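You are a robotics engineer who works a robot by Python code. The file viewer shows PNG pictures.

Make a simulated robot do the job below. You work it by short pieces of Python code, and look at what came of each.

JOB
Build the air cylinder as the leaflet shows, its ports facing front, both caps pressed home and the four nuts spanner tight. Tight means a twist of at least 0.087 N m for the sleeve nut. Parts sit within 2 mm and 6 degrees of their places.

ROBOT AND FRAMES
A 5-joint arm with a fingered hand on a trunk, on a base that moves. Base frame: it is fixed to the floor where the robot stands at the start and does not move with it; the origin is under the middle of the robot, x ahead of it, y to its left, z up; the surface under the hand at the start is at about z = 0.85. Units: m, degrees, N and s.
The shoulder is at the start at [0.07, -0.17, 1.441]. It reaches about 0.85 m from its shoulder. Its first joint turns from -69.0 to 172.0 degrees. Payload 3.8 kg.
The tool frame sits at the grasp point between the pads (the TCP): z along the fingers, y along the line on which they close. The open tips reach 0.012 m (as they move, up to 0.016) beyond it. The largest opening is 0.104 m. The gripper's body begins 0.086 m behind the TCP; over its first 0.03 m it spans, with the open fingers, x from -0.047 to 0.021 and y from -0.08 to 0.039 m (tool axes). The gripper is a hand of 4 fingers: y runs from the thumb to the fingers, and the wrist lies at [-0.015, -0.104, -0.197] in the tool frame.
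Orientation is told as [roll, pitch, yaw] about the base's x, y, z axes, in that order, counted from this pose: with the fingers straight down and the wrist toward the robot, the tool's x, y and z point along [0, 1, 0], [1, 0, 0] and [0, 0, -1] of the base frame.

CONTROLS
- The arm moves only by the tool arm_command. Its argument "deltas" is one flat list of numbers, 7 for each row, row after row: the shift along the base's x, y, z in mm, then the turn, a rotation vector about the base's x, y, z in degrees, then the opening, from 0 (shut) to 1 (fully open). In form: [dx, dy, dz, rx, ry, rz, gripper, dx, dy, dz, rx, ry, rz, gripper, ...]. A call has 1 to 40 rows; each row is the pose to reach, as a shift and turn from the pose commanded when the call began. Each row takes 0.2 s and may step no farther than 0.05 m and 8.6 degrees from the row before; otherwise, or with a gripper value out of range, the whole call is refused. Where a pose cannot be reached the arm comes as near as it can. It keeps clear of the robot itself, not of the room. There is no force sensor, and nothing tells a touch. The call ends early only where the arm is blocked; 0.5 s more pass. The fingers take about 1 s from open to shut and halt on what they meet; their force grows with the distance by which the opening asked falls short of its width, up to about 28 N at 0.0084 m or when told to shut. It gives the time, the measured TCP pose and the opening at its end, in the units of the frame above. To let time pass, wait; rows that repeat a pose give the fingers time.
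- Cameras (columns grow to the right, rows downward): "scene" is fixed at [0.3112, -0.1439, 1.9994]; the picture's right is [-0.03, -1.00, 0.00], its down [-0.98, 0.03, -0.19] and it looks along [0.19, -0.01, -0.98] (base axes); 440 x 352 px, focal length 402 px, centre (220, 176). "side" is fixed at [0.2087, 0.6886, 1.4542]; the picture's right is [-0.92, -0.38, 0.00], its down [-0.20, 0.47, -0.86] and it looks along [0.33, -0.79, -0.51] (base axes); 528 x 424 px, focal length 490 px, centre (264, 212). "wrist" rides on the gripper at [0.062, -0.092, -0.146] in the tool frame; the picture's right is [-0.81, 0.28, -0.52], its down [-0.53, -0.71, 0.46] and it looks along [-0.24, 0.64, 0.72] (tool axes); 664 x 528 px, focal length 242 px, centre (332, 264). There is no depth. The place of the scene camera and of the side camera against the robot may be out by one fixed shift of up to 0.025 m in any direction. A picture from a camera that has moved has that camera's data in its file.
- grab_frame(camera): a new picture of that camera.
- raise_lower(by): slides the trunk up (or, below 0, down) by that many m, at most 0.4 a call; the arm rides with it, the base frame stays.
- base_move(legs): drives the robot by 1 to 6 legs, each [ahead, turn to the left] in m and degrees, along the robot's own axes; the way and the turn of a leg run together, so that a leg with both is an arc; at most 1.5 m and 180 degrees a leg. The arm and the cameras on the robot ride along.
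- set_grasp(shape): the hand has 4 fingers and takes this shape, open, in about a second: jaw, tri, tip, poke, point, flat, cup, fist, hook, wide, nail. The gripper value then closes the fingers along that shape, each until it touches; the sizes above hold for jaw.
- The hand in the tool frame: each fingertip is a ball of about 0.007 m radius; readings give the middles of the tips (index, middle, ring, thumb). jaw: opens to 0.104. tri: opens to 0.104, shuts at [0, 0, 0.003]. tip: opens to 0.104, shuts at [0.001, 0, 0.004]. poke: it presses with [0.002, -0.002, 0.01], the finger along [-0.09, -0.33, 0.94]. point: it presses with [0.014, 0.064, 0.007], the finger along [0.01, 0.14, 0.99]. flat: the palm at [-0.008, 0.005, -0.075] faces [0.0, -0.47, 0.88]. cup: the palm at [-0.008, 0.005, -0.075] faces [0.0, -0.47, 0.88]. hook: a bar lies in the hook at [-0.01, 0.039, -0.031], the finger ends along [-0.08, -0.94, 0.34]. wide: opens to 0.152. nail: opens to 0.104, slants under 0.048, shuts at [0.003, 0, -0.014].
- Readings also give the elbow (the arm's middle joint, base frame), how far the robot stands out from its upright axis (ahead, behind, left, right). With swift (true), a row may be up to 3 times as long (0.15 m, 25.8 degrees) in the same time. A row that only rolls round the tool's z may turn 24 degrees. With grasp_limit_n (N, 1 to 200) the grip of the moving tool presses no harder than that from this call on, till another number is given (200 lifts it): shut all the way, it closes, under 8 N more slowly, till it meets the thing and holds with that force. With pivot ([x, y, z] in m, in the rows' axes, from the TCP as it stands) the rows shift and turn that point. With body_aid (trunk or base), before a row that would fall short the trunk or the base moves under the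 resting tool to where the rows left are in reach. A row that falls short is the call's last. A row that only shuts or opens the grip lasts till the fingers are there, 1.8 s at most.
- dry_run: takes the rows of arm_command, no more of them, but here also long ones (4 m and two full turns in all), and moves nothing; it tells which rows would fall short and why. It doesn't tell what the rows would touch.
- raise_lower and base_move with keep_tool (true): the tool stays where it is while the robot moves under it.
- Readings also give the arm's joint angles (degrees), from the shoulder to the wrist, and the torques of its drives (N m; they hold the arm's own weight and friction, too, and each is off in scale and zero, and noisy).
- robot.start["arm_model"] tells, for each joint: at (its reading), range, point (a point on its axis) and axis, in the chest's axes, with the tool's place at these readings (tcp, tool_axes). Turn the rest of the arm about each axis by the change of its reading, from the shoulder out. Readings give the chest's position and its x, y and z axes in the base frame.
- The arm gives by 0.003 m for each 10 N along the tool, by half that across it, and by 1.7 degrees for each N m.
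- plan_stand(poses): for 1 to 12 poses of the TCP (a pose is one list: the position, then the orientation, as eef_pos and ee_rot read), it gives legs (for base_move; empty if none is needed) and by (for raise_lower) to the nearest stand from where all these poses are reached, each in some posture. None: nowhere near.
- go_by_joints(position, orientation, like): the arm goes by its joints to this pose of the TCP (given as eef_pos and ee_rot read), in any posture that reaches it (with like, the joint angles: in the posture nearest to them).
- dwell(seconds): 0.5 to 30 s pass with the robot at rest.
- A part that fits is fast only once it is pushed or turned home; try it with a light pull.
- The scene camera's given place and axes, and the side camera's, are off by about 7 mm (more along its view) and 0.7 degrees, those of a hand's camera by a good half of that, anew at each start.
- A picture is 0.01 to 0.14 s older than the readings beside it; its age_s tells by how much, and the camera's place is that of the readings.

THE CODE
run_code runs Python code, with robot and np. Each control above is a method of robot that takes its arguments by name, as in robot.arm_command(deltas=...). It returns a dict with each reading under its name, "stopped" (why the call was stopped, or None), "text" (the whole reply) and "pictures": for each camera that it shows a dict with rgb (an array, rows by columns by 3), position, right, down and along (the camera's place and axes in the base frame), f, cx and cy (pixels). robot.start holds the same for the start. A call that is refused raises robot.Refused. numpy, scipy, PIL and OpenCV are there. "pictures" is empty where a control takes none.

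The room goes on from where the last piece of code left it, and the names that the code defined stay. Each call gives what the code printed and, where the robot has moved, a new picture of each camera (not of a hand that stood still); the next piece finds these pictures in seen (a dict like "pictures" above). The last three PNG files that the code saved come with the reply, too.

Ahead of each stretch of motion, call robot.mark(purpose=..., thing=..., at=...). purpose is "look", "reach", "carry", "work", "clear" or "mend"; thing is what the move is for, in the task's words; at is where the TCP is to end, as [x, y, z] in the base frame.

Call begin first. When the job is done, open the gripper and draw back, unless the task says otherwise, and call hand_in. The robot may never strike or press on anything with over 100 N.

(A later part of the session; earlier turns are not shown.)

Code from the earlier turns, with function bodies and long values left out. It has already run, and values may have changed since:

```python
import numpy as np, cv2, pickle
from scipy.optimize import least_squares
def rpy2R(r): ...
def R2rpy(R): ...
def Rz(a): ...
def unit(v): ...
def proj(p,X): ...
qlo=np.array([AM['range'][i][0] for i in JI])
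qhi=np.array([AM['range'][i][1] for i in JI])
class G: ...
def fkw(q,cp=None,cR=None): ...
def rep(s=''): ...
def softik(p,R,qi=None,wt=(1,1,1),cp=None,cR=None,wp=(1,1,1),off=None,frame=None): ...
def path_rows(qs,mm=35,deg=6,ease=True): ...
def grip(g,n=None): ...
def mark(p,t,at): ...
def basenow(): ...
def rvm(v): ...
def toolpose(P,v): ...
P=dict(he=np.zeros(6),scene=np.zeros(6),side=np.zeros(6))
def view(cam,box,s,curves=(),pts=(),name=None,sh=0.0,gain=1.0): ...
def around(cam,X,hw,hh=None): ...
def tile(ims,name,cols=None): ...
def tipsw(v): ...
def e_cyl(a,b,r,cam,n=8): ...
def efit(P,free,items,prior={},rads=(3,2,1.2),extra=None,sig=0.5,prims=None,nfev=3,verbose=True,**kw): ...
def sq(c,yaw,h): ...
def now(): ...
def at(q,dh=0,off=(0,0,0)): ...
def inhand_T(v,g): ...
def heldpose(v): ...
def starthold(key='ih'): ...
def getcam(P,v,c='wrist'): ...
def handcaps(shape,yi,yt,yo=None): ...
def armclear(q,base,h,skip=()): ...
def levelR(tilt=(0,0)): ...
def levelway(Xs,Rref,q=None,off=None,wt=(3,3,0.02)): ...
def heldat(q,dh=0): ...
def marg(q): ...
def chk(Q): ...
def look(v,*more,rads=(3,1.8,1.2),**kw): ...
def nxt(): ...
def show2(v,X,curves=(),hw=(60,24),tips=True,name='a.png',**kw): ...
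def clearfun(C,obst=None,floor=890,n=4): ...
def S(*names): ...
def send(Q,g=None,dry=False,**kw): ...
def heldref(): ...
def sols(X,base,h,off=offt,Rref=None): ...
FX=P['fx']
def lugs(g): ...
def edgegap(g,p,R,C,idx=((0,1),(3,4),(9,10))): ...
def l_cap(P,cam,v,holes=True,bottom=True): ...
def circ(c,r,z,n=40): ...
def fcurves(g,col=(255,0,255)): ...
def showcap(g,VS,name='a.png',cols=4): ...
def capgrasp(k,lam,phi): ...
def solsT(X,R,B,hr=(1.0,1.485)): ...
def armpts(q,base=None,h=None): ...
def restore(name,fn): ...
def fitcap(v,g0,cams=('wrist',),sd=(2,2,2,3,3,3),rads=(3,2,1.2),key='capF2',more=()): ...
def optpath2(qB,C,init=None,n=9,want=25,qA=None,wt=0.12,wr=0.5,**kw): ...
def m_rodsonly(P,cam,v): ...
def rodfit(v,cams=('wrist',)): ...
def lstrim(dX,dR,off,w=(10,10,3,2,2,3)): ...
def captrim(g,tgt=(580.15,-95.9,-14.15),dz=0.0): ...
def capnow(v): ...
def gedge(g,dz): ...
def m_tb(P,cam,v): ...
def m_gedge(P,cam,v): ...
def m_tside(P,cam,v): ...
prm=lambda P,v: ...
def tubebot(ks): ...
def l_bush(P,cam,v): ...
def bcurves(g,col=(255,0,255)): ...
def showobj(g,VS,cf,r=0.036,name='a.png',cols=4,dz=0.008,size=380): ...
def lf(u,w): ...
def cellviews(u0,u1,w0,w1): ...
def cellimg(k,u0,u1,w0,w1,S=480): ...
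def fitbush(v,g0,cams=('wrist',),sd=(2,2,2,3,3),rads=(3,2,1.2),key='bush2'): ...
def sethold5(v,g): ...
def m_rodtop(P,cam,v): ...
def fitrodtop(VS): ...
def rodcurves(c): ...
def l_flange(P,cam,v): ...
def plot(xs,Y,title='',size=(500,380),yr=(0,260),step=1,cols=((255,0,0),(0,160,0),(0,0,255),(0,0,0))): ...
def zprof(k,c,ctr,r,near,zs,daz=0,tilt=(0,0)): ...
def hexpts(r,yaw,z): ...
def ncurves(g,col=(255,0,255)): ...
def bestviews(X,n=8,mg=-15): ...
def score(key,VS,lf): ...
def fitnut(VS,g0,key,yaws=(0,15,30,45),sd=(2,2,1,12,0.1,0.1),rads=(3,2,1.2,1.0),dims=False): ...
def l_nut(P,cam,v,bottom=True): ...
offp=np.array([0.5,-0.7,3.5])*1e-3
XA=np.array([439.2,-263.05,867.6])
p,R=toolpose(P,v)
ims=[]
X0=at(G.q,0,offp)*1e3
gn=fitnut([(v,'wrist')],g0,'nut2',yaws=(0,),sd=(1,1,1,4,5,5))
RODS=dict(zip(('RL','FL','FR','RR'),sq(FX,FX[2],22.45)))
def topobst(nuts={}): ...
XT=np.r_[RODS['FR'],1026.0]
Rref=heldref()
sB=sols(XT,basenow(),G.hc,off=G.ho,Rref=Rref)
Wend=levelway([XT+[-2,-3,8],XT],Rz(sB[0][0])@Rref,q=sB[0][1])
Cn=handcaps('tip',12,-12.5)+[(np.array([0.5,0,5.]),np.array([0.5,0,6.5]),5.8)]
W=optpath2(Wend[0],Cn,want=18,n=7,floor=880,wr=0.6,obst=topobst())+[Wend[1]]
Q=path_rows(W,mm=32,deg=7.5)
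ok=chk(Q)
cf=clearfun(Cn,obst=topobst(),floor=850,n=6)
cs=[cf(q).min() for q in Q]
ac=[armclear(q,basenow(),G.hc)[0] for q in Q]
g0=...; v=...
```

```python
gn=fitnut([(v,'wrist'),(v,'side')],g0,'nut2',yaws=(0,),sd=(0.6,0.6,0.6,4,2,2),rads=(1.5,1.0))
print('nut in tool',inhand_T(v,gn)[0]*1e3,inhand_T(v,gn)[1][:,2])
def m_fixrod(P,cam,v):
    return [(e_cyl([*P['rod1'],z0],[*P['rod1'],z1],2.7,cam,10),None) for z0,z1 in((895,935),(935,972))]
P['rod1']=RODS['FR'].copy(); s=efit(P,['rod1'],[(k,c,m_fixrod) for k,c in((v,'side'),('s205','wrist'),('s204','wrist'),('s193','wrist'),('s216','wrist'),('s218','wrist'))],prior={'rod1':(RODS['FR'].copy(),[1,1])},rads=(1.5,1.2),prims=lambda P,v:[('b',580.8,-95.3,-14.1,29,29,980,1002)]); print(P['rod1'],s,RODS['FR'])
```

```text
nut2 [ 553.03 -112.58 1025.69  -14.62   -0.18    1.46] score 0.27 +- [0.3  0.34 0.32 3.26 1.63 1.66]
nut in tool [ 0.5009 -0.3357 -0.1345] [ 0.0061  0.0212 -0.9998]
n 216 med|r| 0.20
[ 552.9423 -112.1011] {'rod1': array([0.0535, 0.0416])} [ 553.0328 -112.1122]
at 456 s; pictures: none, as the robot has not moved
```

```python
for n in ['send','path_rows','grip','levelway','levelR','heldref','heldat','now','at','rep','mark','trimq','look','snap','nxt','heldpose']:
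    try:
        S(n)
    except Exception as e:
        print(n,'ERR',e)
```

```text
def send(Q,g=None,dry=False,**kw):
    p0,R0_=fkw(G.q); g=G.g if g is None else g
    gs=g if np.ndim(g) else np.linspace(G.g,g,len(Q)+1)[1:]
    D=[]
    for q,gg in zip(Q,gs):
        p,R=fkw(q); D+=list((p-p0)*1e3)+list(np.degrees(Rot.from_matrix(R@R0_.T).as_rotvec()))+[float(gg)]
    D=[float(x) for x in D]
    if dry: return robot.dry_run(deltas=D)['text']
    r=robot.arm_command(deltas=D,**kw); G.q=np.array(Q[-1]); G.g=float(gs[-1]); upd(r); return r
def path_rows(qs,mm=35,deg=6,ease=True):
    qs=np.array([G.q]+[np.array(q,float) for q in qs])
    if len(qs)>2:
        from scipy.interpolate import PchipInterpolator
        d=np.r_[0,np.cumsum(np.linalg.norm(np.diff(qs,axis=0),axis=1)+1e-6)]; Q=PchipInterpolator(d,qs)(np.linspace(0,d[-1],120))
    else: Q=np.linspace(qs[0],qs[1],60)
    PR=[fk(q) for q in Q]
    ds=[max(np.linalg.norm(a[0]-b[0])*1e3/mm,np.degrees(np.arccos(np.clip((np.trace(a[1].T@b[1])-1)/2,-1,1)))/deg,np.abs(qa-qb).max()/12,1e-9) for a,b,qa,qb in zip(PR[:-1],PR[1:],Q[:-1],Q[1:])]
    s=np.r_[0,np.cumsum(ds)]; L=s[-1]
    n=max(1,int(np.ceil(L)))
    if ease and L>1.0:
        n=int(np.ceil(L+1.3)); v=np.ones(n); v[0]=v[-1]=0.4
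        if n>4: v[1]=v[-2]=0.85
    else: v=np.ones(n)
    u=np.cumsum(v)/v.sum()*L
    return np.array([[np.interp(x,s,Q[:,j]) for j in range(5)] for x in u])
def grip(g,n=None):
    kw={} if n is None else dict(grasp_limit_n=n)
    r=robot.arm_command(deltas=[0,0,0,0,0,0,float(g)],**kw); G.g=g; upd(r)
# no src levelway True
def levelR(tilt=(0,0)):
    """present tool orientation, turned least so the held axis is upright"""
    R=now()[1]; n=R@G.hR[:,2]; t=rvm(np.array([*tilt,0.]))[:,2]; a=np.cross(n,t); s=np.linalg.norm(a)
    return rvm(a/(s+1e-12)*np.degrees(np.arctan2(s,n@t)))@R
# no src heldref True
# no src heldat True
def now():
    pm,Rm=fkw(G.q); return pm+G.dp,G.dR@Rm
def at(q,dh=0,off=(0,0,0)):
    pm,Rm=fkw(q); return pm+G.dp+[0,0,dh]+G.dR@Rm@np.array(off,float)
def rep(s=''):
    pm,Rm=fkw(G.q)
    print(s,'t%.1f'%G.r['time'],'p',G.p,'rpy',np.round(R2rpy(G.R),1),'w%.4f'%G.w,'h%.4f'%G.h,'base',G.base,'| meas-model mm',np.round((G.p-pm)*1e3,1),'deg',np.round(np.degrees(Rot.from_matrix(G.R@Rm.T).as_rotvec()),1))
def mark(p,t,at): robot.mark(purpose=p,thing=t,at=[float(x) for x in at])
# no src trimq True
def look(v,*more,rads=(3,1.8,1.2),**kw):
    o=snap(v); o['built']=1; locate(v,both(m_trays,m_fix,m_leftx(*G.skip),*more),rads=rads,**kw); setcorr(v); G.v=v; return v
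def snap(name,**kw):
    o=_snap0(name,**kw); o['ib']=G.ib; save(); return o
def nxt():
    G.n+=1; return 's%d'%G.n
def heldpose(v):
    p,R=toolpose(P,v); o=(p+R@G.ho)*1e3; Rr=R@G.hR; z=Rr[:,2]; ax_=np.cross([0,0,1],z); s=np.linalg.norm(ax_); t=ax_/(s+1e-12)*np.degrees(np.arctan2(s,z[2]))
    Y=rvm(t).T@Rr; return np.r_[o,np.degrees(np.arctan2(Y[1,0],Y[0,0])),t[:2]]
at 456 s; pictures: none, as the robot has not moved
```

```python
import glob,re,inspect
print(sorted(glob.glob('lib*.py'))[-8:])
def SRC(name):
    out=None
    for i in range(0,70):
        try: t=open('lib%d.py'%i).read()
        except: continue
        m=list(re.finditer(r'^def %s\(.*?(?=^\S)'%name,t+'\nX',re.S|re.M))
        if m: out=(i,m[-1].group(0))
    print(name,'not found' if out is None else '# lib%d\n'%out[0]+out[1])
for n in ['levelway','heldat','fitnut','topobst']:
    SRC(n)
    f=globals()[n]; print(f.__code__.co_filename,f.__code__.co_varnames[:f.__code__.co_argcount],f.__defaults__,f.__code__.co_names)
```

```text
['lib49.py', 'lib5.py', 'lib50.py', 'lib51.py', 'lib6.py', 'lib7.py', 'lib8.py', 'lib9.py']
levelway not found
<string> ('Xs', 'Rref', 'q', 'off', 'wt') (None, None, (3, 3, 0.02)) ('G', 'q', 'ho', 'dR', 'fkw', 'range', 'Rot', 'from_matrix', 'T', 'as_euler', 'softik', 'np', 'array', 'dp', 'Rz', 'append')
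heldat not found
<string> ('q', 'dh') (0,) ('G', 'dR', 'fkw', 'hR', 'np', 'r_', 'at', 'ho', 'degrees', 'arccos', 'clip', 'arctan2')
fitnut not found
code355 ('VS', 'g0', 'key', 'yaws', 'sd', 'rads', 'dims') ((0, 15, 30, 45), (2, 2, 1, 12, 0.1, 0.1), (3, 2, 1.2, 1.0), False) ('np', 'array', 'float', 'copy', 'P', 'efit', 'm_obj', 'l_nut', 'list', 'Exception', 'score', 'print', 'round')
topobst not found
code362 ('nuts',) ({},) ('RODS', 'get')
at 456 s; pictures: none, as the robot has not moved
```

```python
print(heldat(G.q), G.lag, G.r['torques'] if 'torques' in G.r else list(G.r.keys()))
Rl=levelR()
qs=levelway([(552.95,-112.1,1023.0),(552.95,-112.1,1020.0)],Rl)
for q in qs: print(np.round(q,2),np.round(heldat(q),2))
```

```text
[ 553.1619 -112.6182 1025.9545    0.2636  -16.2317] [-0.1 -0.1 -0.1  0.1 -0.1] ['stopped', 'text', 'time', 'eef_pos', 'ee_rot', 'width', 'shape', 'fingertips', 'joint angles', 'joint torques', 'elbow', "joints allow a turn about the tool's z of", 'trunk travel left (down, up)', 'robot x, y, heading', 'stands out', 'chest position', 'chest axes', 'pictures']
[-10.14  31.7  123.71 -90.52  59.63] [ 552.95 -112.1  1023.      0.    -15.6 ]
[-10.43  31.63 123.31 -89.63  59.34] [ 552.95 -112.1  1020.      0.    -15.13]
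at 456 s; pictures: none, as the robot has not moved
```

```python
def tq(): return np.array(G.r['joint torques'])
print(tq())
mark('carry','nut (front right)',[0.553,-0.112,1.017])
send(qs,0.0,grasp_limit_n=5); rep(); print(tq())
v=look(nxt()); print(G.dp*1e3); g=heldpose(v); print(g)
g2=fitnut([(v,'wrist'),(v,'side')],g,'nutA',yaws=(0,)); print(g2)
show2(v,g-[0,0,6,0,0,0],ncurves(g),hw=(50,18),tips=False)
```

```text
[6.56 6.36 1.02 6.52 0.06 0.36 0.09]
 t456.3 p [ 0.5533 -0.1113  1.0202] rpy [  0.2   0.  -15.4] w0.0127 h1.4400 base [ 0.0284 -0.0216 31.8   ] | meas-model mm [ 0.8 -0.2  2.8] deg [-0.1  0.2 -0.1]
[ 7.01  6.18  1.15  6.51  0.06  0.37 -0.02]
n 210 med|r| 0.09
s223 [-0.45 -1.53 -0.13 -0.05 -0.06 -0.02] +- [0.19 0.12 0.15 0.03 0.06 0.03]
corr mm [ 0.52 -1.59  2.44] deg [-0.17  0.15 -0.19]
[ 0.5201 -1.5925  2.4433]
[ 552.947  -112.1795 1020.2845  -15.4447    0.1642   -0.0966]
nutA [ 552.78 -111.71 1020.02  -17.56    0.17   -0.09] score 0.27 +- [0.38 0.45 0.41 4.81 0.1  0.1 ]
[ 552.7772 -111.7115 1020.0164  -17.5555    0.166    -0.0942]
at 456 s; pictures: scene, wrist, side, a.png
```

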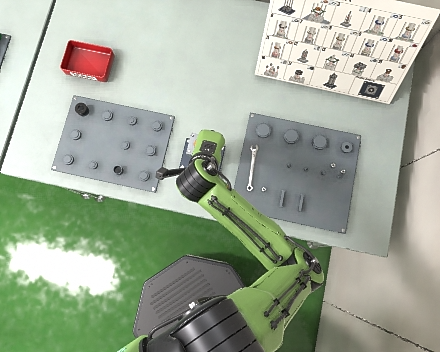

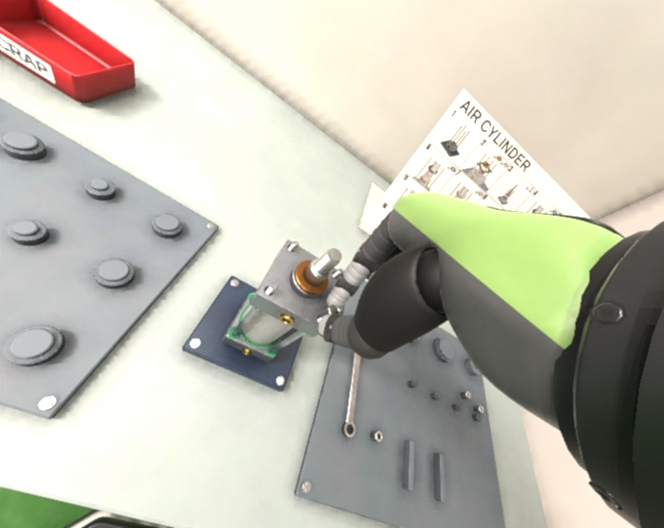

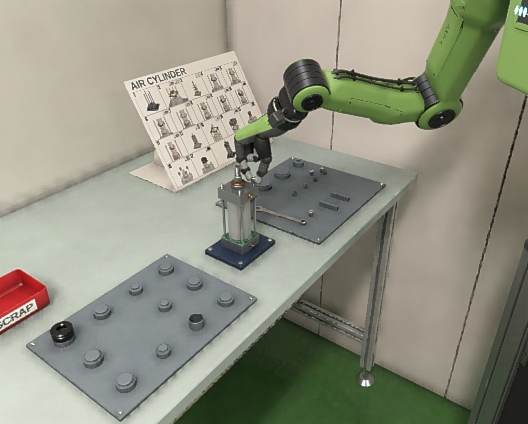

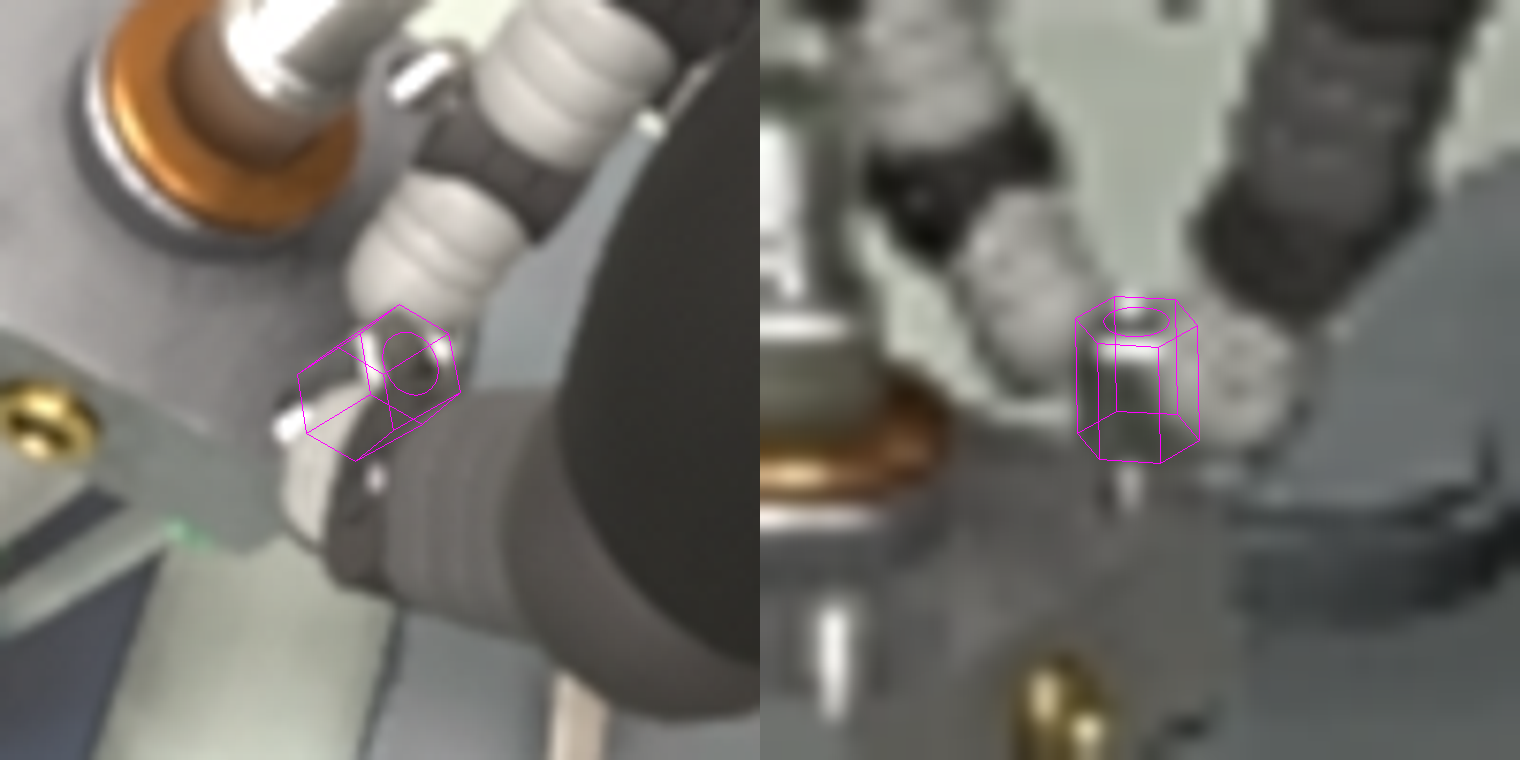

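```python
qs=levelway([(552.95,-112.1,1018.6),(552.95,-112.1,1017.0)],Rl)
send(qs,0.0); rep(); print(tq())
v=look(nxt()); g=heldpose(v); print(g)
g2=fitnut([(v,'wrist'),(v,'side')],g,'nutA',yaws=(0,)); print(g2)
show2(v,g-[0,0,6,0,0,0],ncurves(g),hw=(50,18),tips=False)
```

```text
t457.1 p [ 0.5532 -0.1116  1.017 ] rpy [  0.2  -0.1 -14.5] w0.0120 h1.4400 base [ 0.0284 -0.0216 31.8   ] | meas-model mm [ 0.7 -0.6  2.8] deg [0.  0.  0.1]
[6.6  5.58 1.17 6.7  0.04 0.34 0.04]
n 208 med|r| 0.10
s224 [-0.27 -0.93 -0.24 -0.09 -0.04 -0.07] +- [0.19 0.11 0.15 0.03 0.06 0.03]
corr mm [ 0.44 -1.    3.07] deg [-0.04 -0.01 -0.12]
[ 552.8684 -111.5104 1017.626   -14.6753    0.122    -0.1562]
nutA [ 553.13 -111.09 1017.88   -9.54    0.12   -0.15] score 0.27 +- [0.32 0.36 0.4  4.85 0.1  0.1 ]
[ 553.1326 -111.0864 1017.8787   -9.5364    0.1208   -0.1516]
at 457 s; pictures: scene, wrist, side, a.png
```

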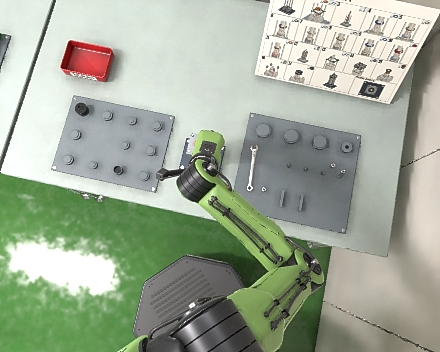

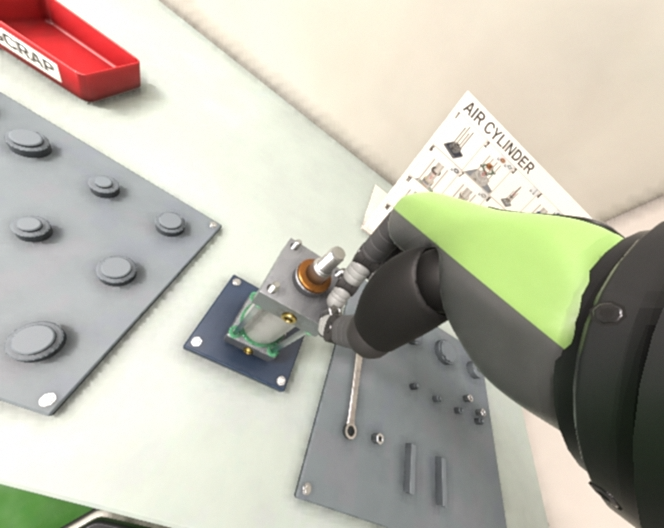

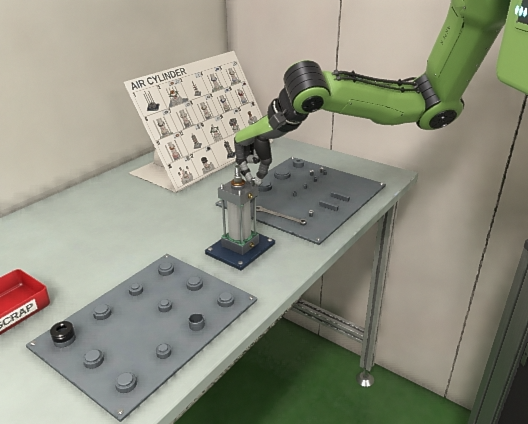

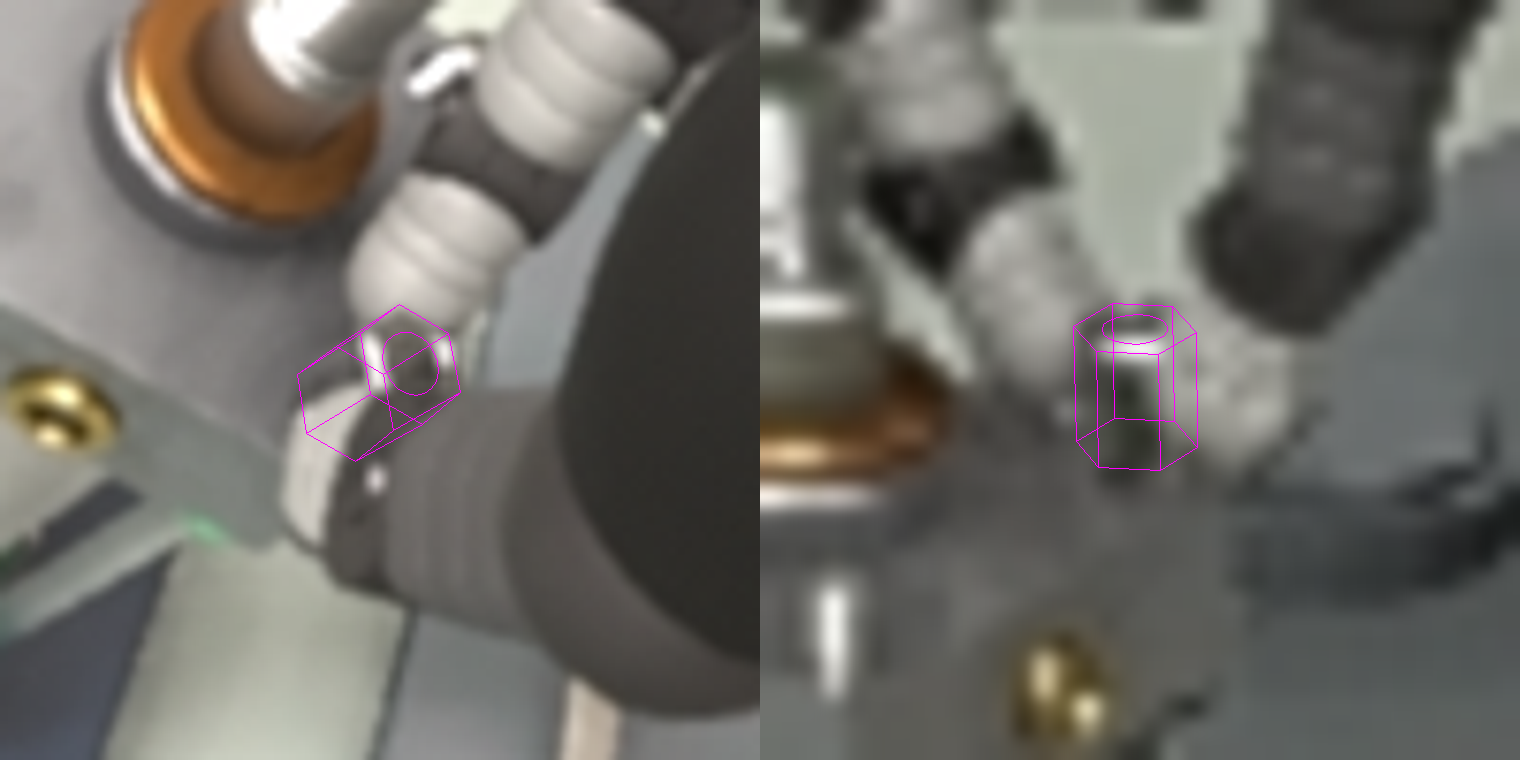

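```python
print(G.q, G.h, basenow())
Ct=handcaps('tip',12.5,-12.5)
TO=topobst(); print(np.round(TO,1))
def pinchq(X,yaw,qi,off,wtilt=0.02,dh=0):
    """tool point off (m) at X (mm), pinch line level, at this yaw"""
    def f(q):
        p,R=fkw(q); R=G.dR@R; c=(p+G.dp+[0,0,dh]+R@off)*1e3; y=R[:,1]
        return np.r_[c-X,3*np.degrees(np.arcsin(y[2])),3*((np.degrees(np.arctan2(y[1],y[0]))-yaw+180)%360-180),1e-3*(q-qi)]
    s=least_squares(f,np.clip(qi,qlo+1e-3,qhi-1e-3),bounds=(qlo,qhi)); R=G.dR@fkw(s.x)[1]
    return s.x,np.abs(s.fun[:5]).max(),np.degrees(np.arcsin(R[2,0]))
offb=np.array([0.5,-0.25,3.5])*1e-3
Xb=at(G.q,0,offb)*1e3; print(Xb)
cf=clearfun(Ct,[o for o in TO if np.hypot(o[0]-553,o[1]+112)>3],floor=0)
for dh in (0,0.045,-0.05,-0.1,-0.2):
    q=G.q.copy(); print('dh',dh)
    for yaw in range(-14,-125,-10):
        q,e,t=pinchq(Xb,yaw,q,offb,dh=dh); print(yaw,np.round(q,0),'err %.1f tilt %.0f clr %.1f'%(e,t,cf(q,dh).min()))
        if e>3: break
```

```text
[-10.6447  31.4831 122.8411 -88.7667  58.6805] 1.44 [ 0.032  -0.0272 31.547 ]
[[ 607.5  -79.5    2.9 1009.7]
 [ 564.   -68.6    2.9 1009.7]
 [ 553.  -112.1    2.9 1009.7]
 [ 596.6 -123.     2.9 1009.7]
 [ 580.3  -95.8    7.9 1025.5]
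 [ 580.3  -95.8    5.9 1046.5]
 [ 580.8  -95.3   14.  1014.2]
 [ 580.8  -95.3   41.  1002. ]]
[ 552.8307 -111.4894 1013.7259]
dh 0
-14 [-10.  31. 123. -89.  58.] err 0.0 tilt -0 clr 2.8
-24 [-13.  33. 124. -87.  72.] err 0.0 tilt 8 clr 4.4
-34 [-19.  37. 125. -79.  93.] err 3.5 tilt 20 clr 4.7
dh 0.045
-14 [-15.  31. 116. -75.  62.] err 0.0 tilt 5 clr 3.4
-24 [-23.  36. 117. -61.  87.] err 0.0 tilt 22 clr 4.3
-34 [-19.  33. 117. -70.  91.] err 10.1 tilt 21 clr 5.2
dh -0.05
-14 [  -4.   32.  128. -103.   52.] err 0.0 tilt -5 clr 0.5
-24 [  -5.   32.  129. -104.   65.] err 0.0 tilt 1 clr 4.4
-34 [  -8.   34.  130. -101.   80.] err 0.0 tilt 10 clr 4.3
-44 [-14.  37. 132. -95.  99.] err 4.8 tilt 21 clr 4.9
dh -0.1
-14 [   3.   32.  133. -115.   47.] err 0.7 tilt -8 clr -1.2
-24 [   2.   33.  133. -115.   60.] err 3.5 tilt -1 clr 2.8
dh -0.2
-14 [   5.   38.  144. -115.   54.] err 39.3 tilt -0 clr -9.0
at 457 s; pictures: none, as the robot has not moved
```

```python
for y in (12.5,20,30,40,50,58):
    C=handcaps('tip',y,-y); a,b,_=C[0]; c=C[1][1]; ta,tb,_=C[9]
    print(y,'index distal',np.round(unit(b-a),2),'mid',np.round(unit(c-b),2),'thumb',np.round(unit(tb-ta),2))
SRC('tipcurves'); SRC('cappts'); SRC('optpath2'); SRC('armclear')
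print(G.r['fingertips'], G.r['width'])
```

```text
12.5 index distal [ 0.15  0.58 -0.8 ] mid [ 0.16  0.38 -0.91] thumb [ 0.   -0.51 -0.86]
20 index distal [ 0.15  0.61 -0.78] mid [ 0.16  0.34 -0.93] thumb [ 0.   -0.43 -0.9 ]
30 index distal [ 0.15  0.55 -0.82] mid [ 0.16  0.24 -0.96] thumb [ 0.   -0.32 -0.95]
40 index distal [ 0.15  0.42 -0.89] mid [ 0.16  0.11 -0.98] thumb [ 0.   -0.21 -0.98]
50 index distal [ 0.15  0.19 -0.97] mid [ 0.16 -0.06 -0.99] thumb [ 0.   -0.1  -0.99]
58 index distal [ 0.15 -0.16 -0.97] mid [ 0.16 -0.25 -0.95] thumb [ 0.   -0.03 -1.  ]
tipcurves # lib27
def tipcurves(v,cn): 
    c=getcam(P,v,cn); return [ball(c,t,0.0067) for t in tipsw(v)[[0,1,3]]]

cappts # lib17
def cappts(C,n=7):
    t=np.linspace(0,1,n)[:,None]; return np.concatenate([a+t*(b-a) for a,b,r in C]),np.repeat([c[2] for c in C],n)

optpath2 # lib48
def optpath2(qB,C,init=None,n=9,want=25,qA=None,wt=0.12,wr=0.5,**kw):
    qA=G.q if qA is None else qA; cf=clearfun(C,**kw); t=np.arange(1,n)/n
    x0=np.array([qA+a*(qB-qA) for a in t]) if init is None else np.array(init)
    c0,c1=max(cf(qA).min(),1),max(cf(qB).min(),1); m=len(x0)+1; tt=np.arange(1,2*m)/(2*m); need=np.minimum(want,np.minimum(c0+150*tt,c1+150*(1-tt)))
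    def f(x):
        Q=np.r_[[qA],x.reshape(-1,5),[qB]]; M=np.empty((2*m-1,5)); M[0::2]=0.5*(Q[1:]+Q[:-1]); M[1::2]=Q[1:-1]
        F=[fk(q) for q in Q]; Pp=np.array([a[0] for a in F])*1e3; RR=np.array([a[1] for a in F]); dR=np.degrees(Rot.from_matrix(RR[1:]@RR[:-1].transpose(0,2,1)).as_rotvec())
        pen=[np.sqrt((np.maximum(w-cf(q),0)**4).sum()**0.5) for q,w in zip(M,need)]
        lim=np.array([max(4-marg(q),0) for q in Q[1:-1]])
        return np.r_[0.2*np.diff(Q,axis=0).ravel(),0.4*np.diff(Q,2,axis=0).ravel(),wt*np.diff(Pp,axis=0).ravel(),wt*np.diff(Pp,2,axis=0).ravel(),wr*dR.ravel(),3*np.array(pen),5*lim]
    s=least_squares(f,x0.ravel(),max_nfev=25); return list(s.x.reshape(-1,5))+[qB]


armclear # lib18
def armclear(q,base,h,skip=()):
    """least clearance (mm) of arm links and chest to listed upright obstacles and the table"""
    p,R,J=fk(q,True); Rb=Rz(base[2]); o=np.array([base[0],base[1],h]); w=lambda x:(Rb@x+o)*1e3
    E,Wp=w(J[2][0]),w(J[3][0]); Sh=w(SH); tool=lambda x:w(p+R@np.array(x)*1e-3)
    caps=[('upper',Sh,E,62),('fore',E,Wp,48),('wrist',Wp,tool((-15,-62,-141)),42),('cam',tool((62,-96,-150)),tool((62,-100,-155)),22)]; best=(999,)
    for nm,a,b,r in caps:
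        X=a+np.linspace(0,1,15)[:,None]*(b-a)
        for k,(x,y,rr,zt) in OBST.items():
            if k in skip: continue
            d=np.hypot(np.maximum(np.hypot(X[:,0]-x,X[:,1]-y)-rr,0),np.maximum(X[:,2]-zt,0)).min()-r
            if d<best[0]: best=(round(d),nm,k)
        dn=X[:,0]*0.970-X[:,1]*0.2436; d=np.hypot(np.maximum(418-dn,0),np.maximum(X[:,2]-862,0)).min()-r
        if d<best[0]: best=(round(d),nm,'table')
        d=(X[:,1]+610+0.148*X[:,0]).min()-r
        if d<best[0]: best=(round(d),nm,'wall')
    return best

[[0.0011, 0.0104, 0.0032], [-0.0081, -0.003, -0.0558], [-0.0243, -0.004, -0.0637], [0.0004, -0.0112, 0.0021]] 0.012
at 457 s; pictures: none, as the robot has not moved
```

```python
src='''
def ballq(X,off,qi,Rref,wt=(0.05,0.05,0.05)):
    """tool point off (mm) to X (mm), orientation as near Rref as may be"""
    return softik(np.array(X)*1e-3-G.dp,G.dR.T@Rref,qi=qi,wt=wt,off=np.array(off)*1e-3,wp=(3,3,3))
def pol(c,R,a,z): return np.array([c[0]+R*np.cos(np.radians(a)),c[1]+R*np.sin(np.radians(a)),z])
def tipidx(g): return np.array([0.7,7+52*g,3.5])
def tipthb(g): return np.array([0.2,-7-52*g,3.0])
'''
open('lib52.py','w').write(src); exec(src)
cA=(552.95,-111.8); R0=now()[1]; g1=0.2; oi=tipidx(g1)
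Ct=handcaps('tip',oi[1],-oi[1]); cf=clearfun(Ct,[o for o in TO if np.hypot(o[0]-553,o[1]+112)>3],floor=0)
Q=[];q=G.q.copy()
angs=np.linspace(-16,-112,9)
for i,a in enumerate(angs):
    q=ballq(pol(cA,10.4,a,1013.2-1.4*i/8),oi,q,R0); Q.append(q); print(round(a),np.round(q,1),np.round(at(q,0,oi*1e-3)*1e3,1),np.round(R2rpy(G.dR@fkw(q)[1]),1),'clr %.1f'%cf(q).min())
print(send(Q,[g1]*len(Q),dry=True))
```

```text
-16 [-11.6  31.3 123.9 -89.   59. ] [ 562.9 -114.7 1013.2] [0.3 0.3 0.2] clr 3.4
-28 [-12.   31.6 124.1 -88.8  59.4] [ 562.1 -116.7 1013. ] [0.2 0.2 0.1] clr 3.7
-40 [-12.4  32.  124.3 -88.7  59.7] [ 560.9 -118.5 1012.9] [0.1 0.1 0.1] clr 3.5
-52 [-12.9  32.2 124.5 -88.6  60.1] [ 559.3 -120.  1012.7] [0. 0. 0.] clr 3.4
-64 [-13.3  32.4 124.8 -88.5  60.4] [ 557.5 -121.2 1012.5] [0. 0. 0.] clr 3.2
-76 [-13.8  32.6 125.2 -88.4  60.7] [ 555.5 -121.9 1012.3] [0. 0. 0.] clr 3.0
-88 [-14.1  32.6 125.5 -88.4  60.9] [ 553.3 -122.2 1012.2] [0.1 0.1 0.1] clr 2.8
-100 [-14.5  32.6 125.8 -88.5  61. ] [ 551.1 -122.1 1012. ] [0.2 0.2 0.1] clr 2.7
-112 [-14.7  32.5 126.1 -88.5  61. ] [ 549.  -121.5 1011.8] [0.3 0.3 0.2] clr 2.5
every row is in reach
fingertips at the last pose, as now bent (base frame): [[0.543, -0.119, 1.012], [0.527, -0.126, 1.071], [0.522, -0.141, 1.079], [0.521, -0.115, 1.013]]
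at 457 s; pictures: scene, wrist, side
```

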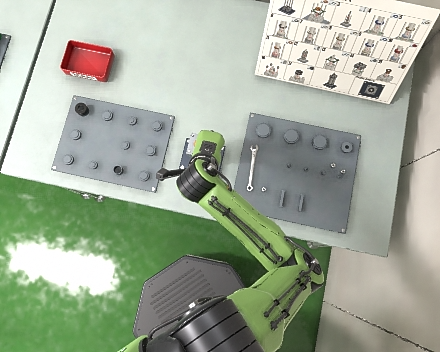

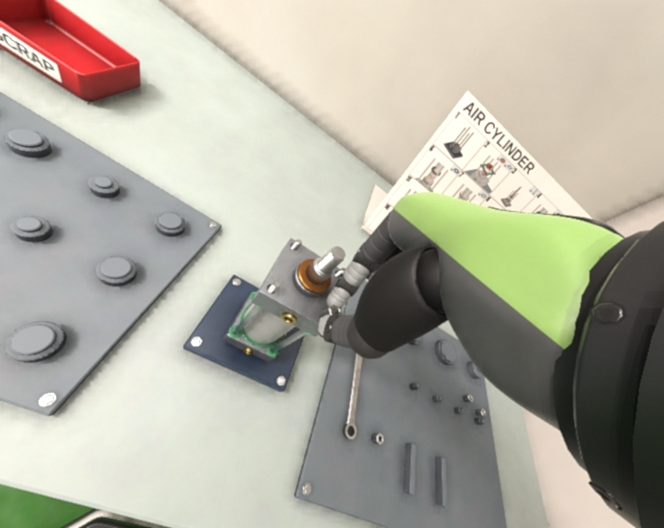

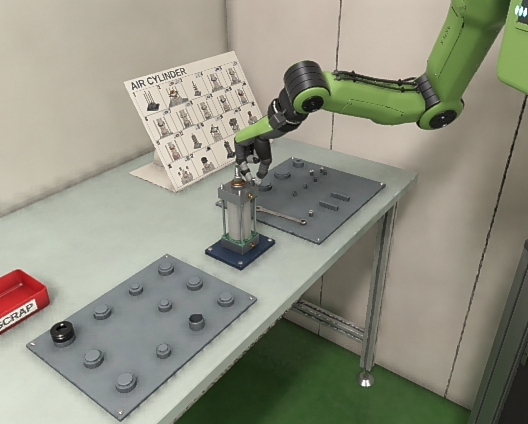

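```python
import subprocess
R0=np.array([[0,1,0],[1,0,0],[0,0,-1.]]).T
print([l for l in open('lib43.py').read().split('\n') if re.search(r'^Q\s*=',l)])
print(R2rpy(now()[1]), np.round(R2rpy(G.dR@fkw(Q[-1])[1]),1))
mark('work','nut (front right)',at(Q[-1]))
send(Q,[0.14]+[g1]*(len(Q)-1)); rep(); print(tq(),G.r['fingertips'])
v=look(nxt()); g=np.r_[552.95,-112.0,1017.3,-14,0,0]
g2=fitnut([(v,'wrist'),(v,'side')],g,'nutA'); print(g2)
show2(v,g2-[0,0,6,0,0,0],ncurves(g2),hw=(50,18),tips=False)
```

```text
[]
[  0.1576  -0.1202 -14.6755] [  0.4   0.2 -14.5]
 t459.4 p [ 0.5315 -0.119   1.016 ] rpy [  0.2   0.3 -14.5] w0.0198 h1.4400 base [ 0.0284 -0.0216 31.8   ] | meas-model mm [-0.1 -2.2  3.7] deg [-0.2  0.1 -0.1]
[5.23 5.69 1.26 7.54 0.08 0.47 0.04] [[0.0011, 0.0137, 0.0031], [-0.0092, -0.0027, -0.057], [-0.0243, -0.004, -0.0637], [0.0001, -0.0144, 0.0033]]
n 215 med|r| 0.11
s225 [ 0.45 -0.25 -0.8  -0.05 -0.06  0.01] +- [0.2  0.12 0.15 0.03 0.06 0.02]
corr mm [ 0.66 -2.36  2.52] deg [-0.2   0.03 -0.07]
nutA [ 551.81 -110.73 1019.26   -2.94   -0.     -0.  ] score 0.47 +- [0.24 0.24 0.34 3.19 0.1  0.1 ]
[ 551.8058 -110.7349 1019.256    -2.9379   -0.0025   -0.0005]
at 459 s; pictures: scene, wrist, side, a.png
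```

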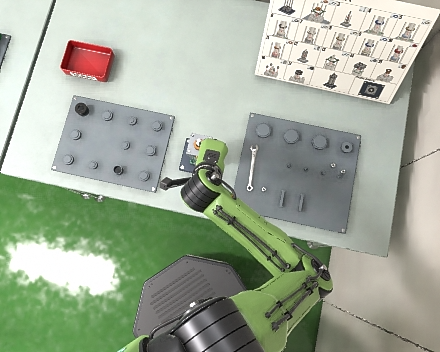

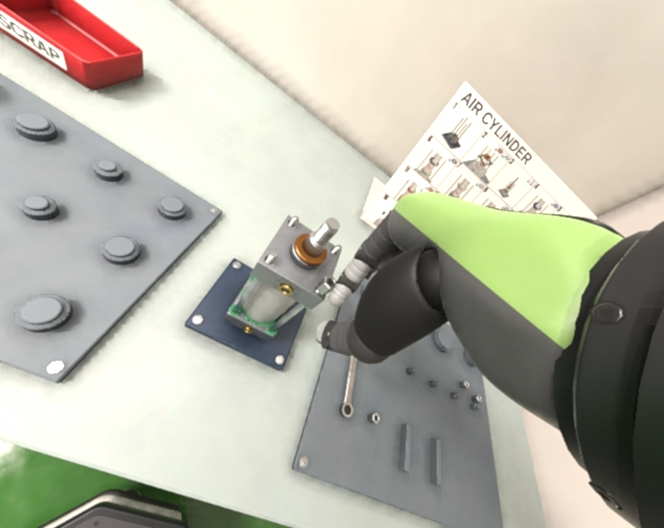

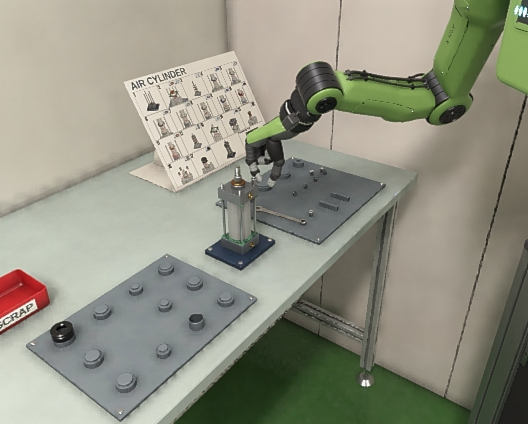

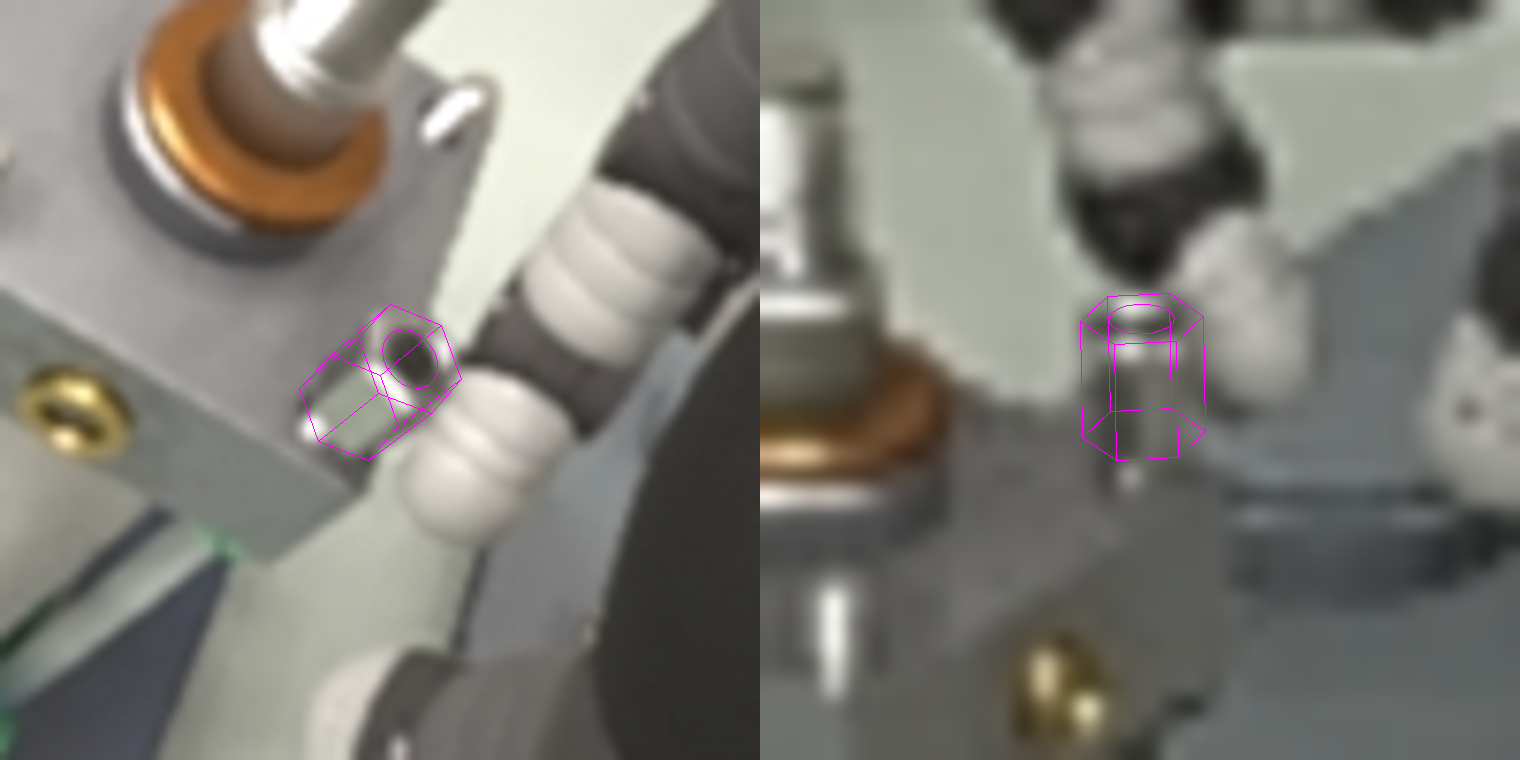

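```python
VS=[(v,'wrist'),(v,'side')]
g3=fitnut(VS,g2,'nutA',yaws=(0,),sd=(2,2,2,12,6,6)); print(g3)
ims=[]
for k in ('s223','s224','s225'):
    for cn,h in (('wrist',24),('side',11)):
        c=getcam(P,k,cn); ims.append(view(c,around(c,np.array([553,-112,1011])*1e-3,h),240/h,sh=0.7,curves=[np.array([[552.95,-112.1,1002],[552.95,-112.1,1020]])*1e-3]))
tile([ims[i] for i in (0,2,4,1,3,5)],'a.png',cols=3)
showobj(g3,VS,ncurves,r=0.016,name='b.png',cols=2,dz=0.006,size=500)
print(tipsw(v)*1e3)
```

```text
nutA [ 551.23 -110.3  1020.02   -1.63    0.45   -0.37] score 0.46 +- [0.28 0.26 0.36 3.45 1.57 1.46]
[ 551.2296 -110.3029 1020.0188   -1.6333    0.4468   -0.3736]
[[ 545.7886 -121.5248 1011.6738]
 [ 527.5106 -127.6601 1071.8014]
 [ 522.4946 -141.9843 1078.4532]
 [ 518.3313 -115.4637 1011.5814]]
at 459 s; pictures: a.png, b.png
```

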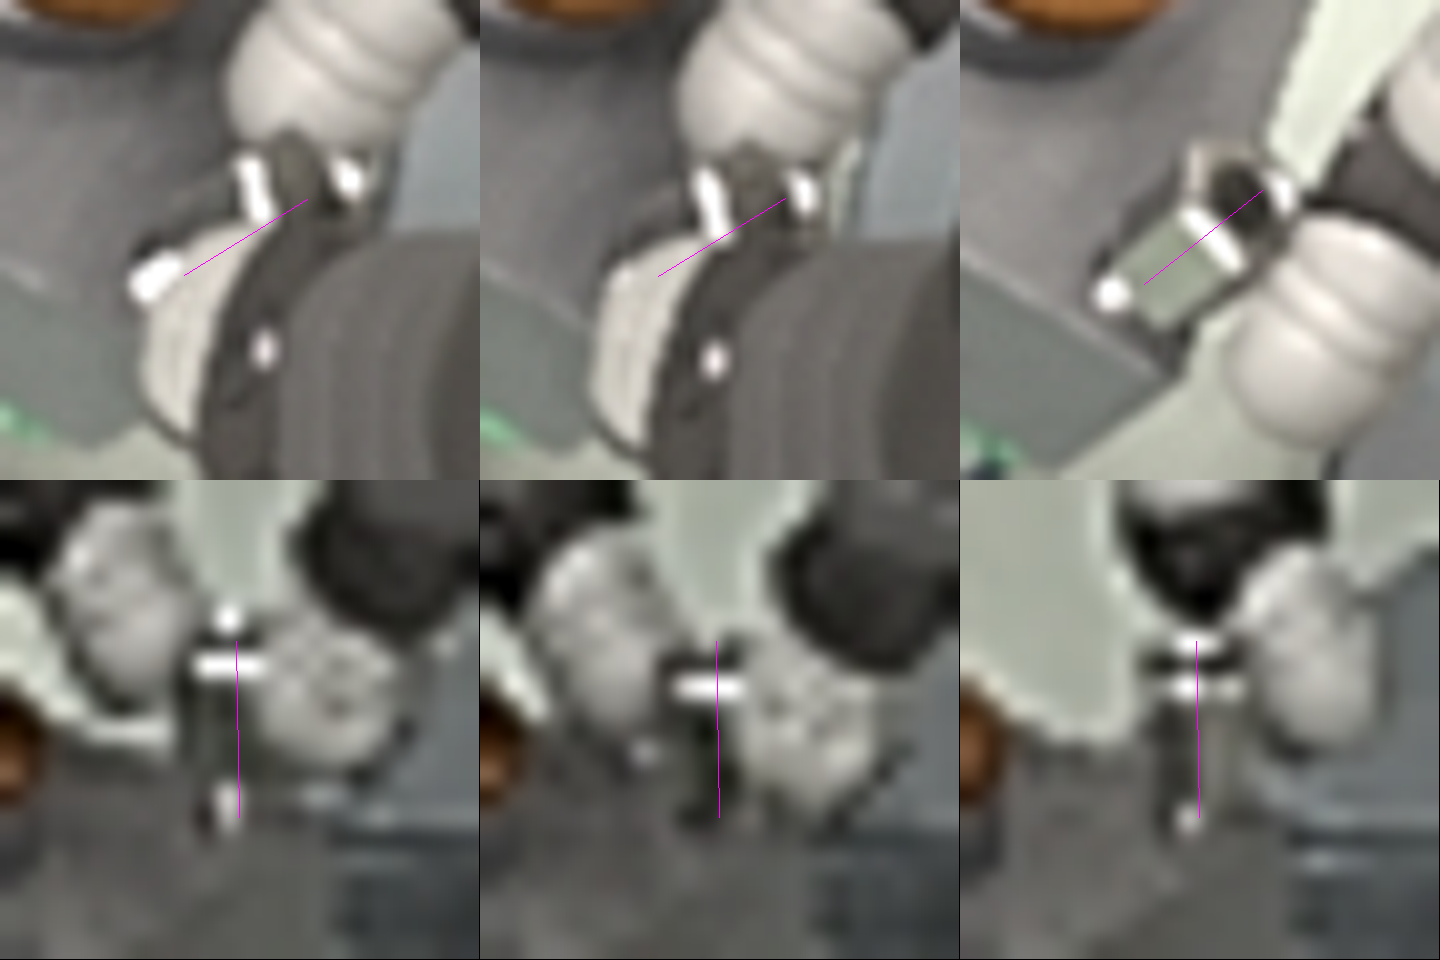

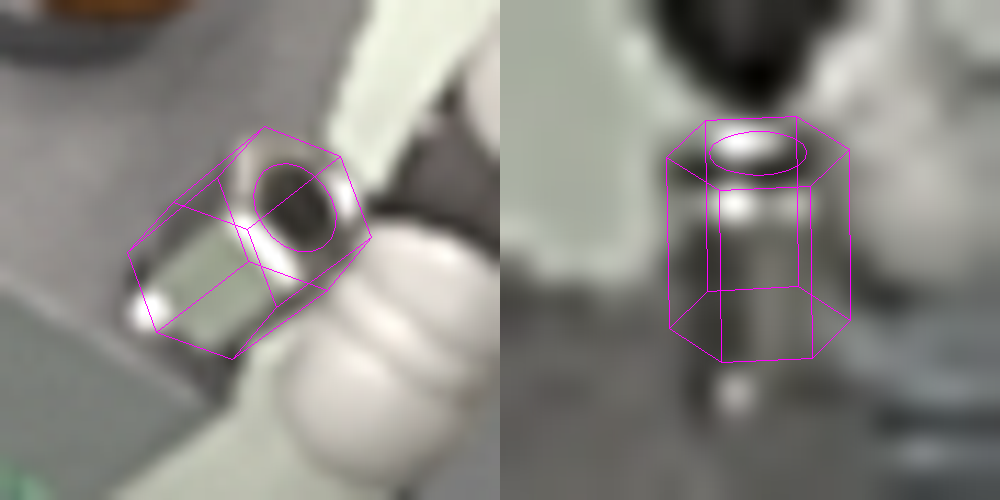

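```python
print(P['d_nut'])
res=[]
for y in (-45,-35,-25,-15,-5,5):
    for z in (1017,1018.5):
        gg=fitnut(VS,np.r_[552.95,-111.9,z,y,0,0],'nutA',yaws=(0,),sd=(0.25,0.25,1.5,8,0.1,0.1),rads=(2,1.5,1.0)); res.append(gg)
```

```text
[10.0092 12.1084  3.0761]
nutA [ 552.88 -111.88 1017.82  -49.44   -0.01   -0.  ] score 0.37 +- [0.17 0.16 0.26 4.14 0.1  0.1 ]
nutA [ 552.75 -111.86 1018.27  -50.06   -0.01    0.  ] score 0.40 +- [0.16 0.17 0.25 4.15 0.1  0.1 ]
nutA [ 552.97 -111.91 1017.79  -35.69   -0.01   -0.01] score 0.38 +- [0.16 0.16 0.25 3.8  0.1  0.1 ]
nutA [ 552.85 -111.85 1017.96  -33.46   -0.01   -0.01] score 0.41 +- [0.16 0.16 0.24 3.89 0.1  0.1 ]
nutA [ 552.81 -111.83 1017.68  -23.01   -0.01    0.  ] score 0.43 +- [0.16 0.16 0.24 4.11 0.1  0.1 ]
nutA [ 552.77 -111.89 1017.96  -24.7    -0.01    0.  ] score 0.42 +- [0.16 0.16 0.24 4.15 0.1  0.1 ]
nutA [ 552.92 -111.74 1017.57   -8.3    -0.01    0.  ] score 0.40 +- [0.16 0.17 0.25 3.34 0.1  0.1 ]
nutA [ 552.77 -111.65 1017.9   -13.12   -0.      0.  ] score 0.40 +- [0.16 0.17 0.24 3.66 0.1  0.1 ]
nutA [ 552.76 -111.71 1018.16    2.01   -0.01   -0.  ] score 0.38 +- [0.16 0.16 0.25 3.55 0.1  0.1 ]
nutA [ 552.74 -111.72 1018.39    1.33   -0.01   -0.  ] score 0.40 +- [0.16 0.16 0.25 3.49 0.1  0.1 ]
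nutA [ 552.85 -111.82 1017.85    8.74   -0.01   -0.  ] score 0.39 +- [0.16 0.16 0.25 4.04 0.1  0.1 ]
nutA [ 552.73 -111.74 1018.19    6.76   -0.01   -0.  ] score 0.41 +- [0.16 0.16 0.25 3.84 0.1  0.1 ]
at 459 s; pictures: none, as the robot has not moved
```

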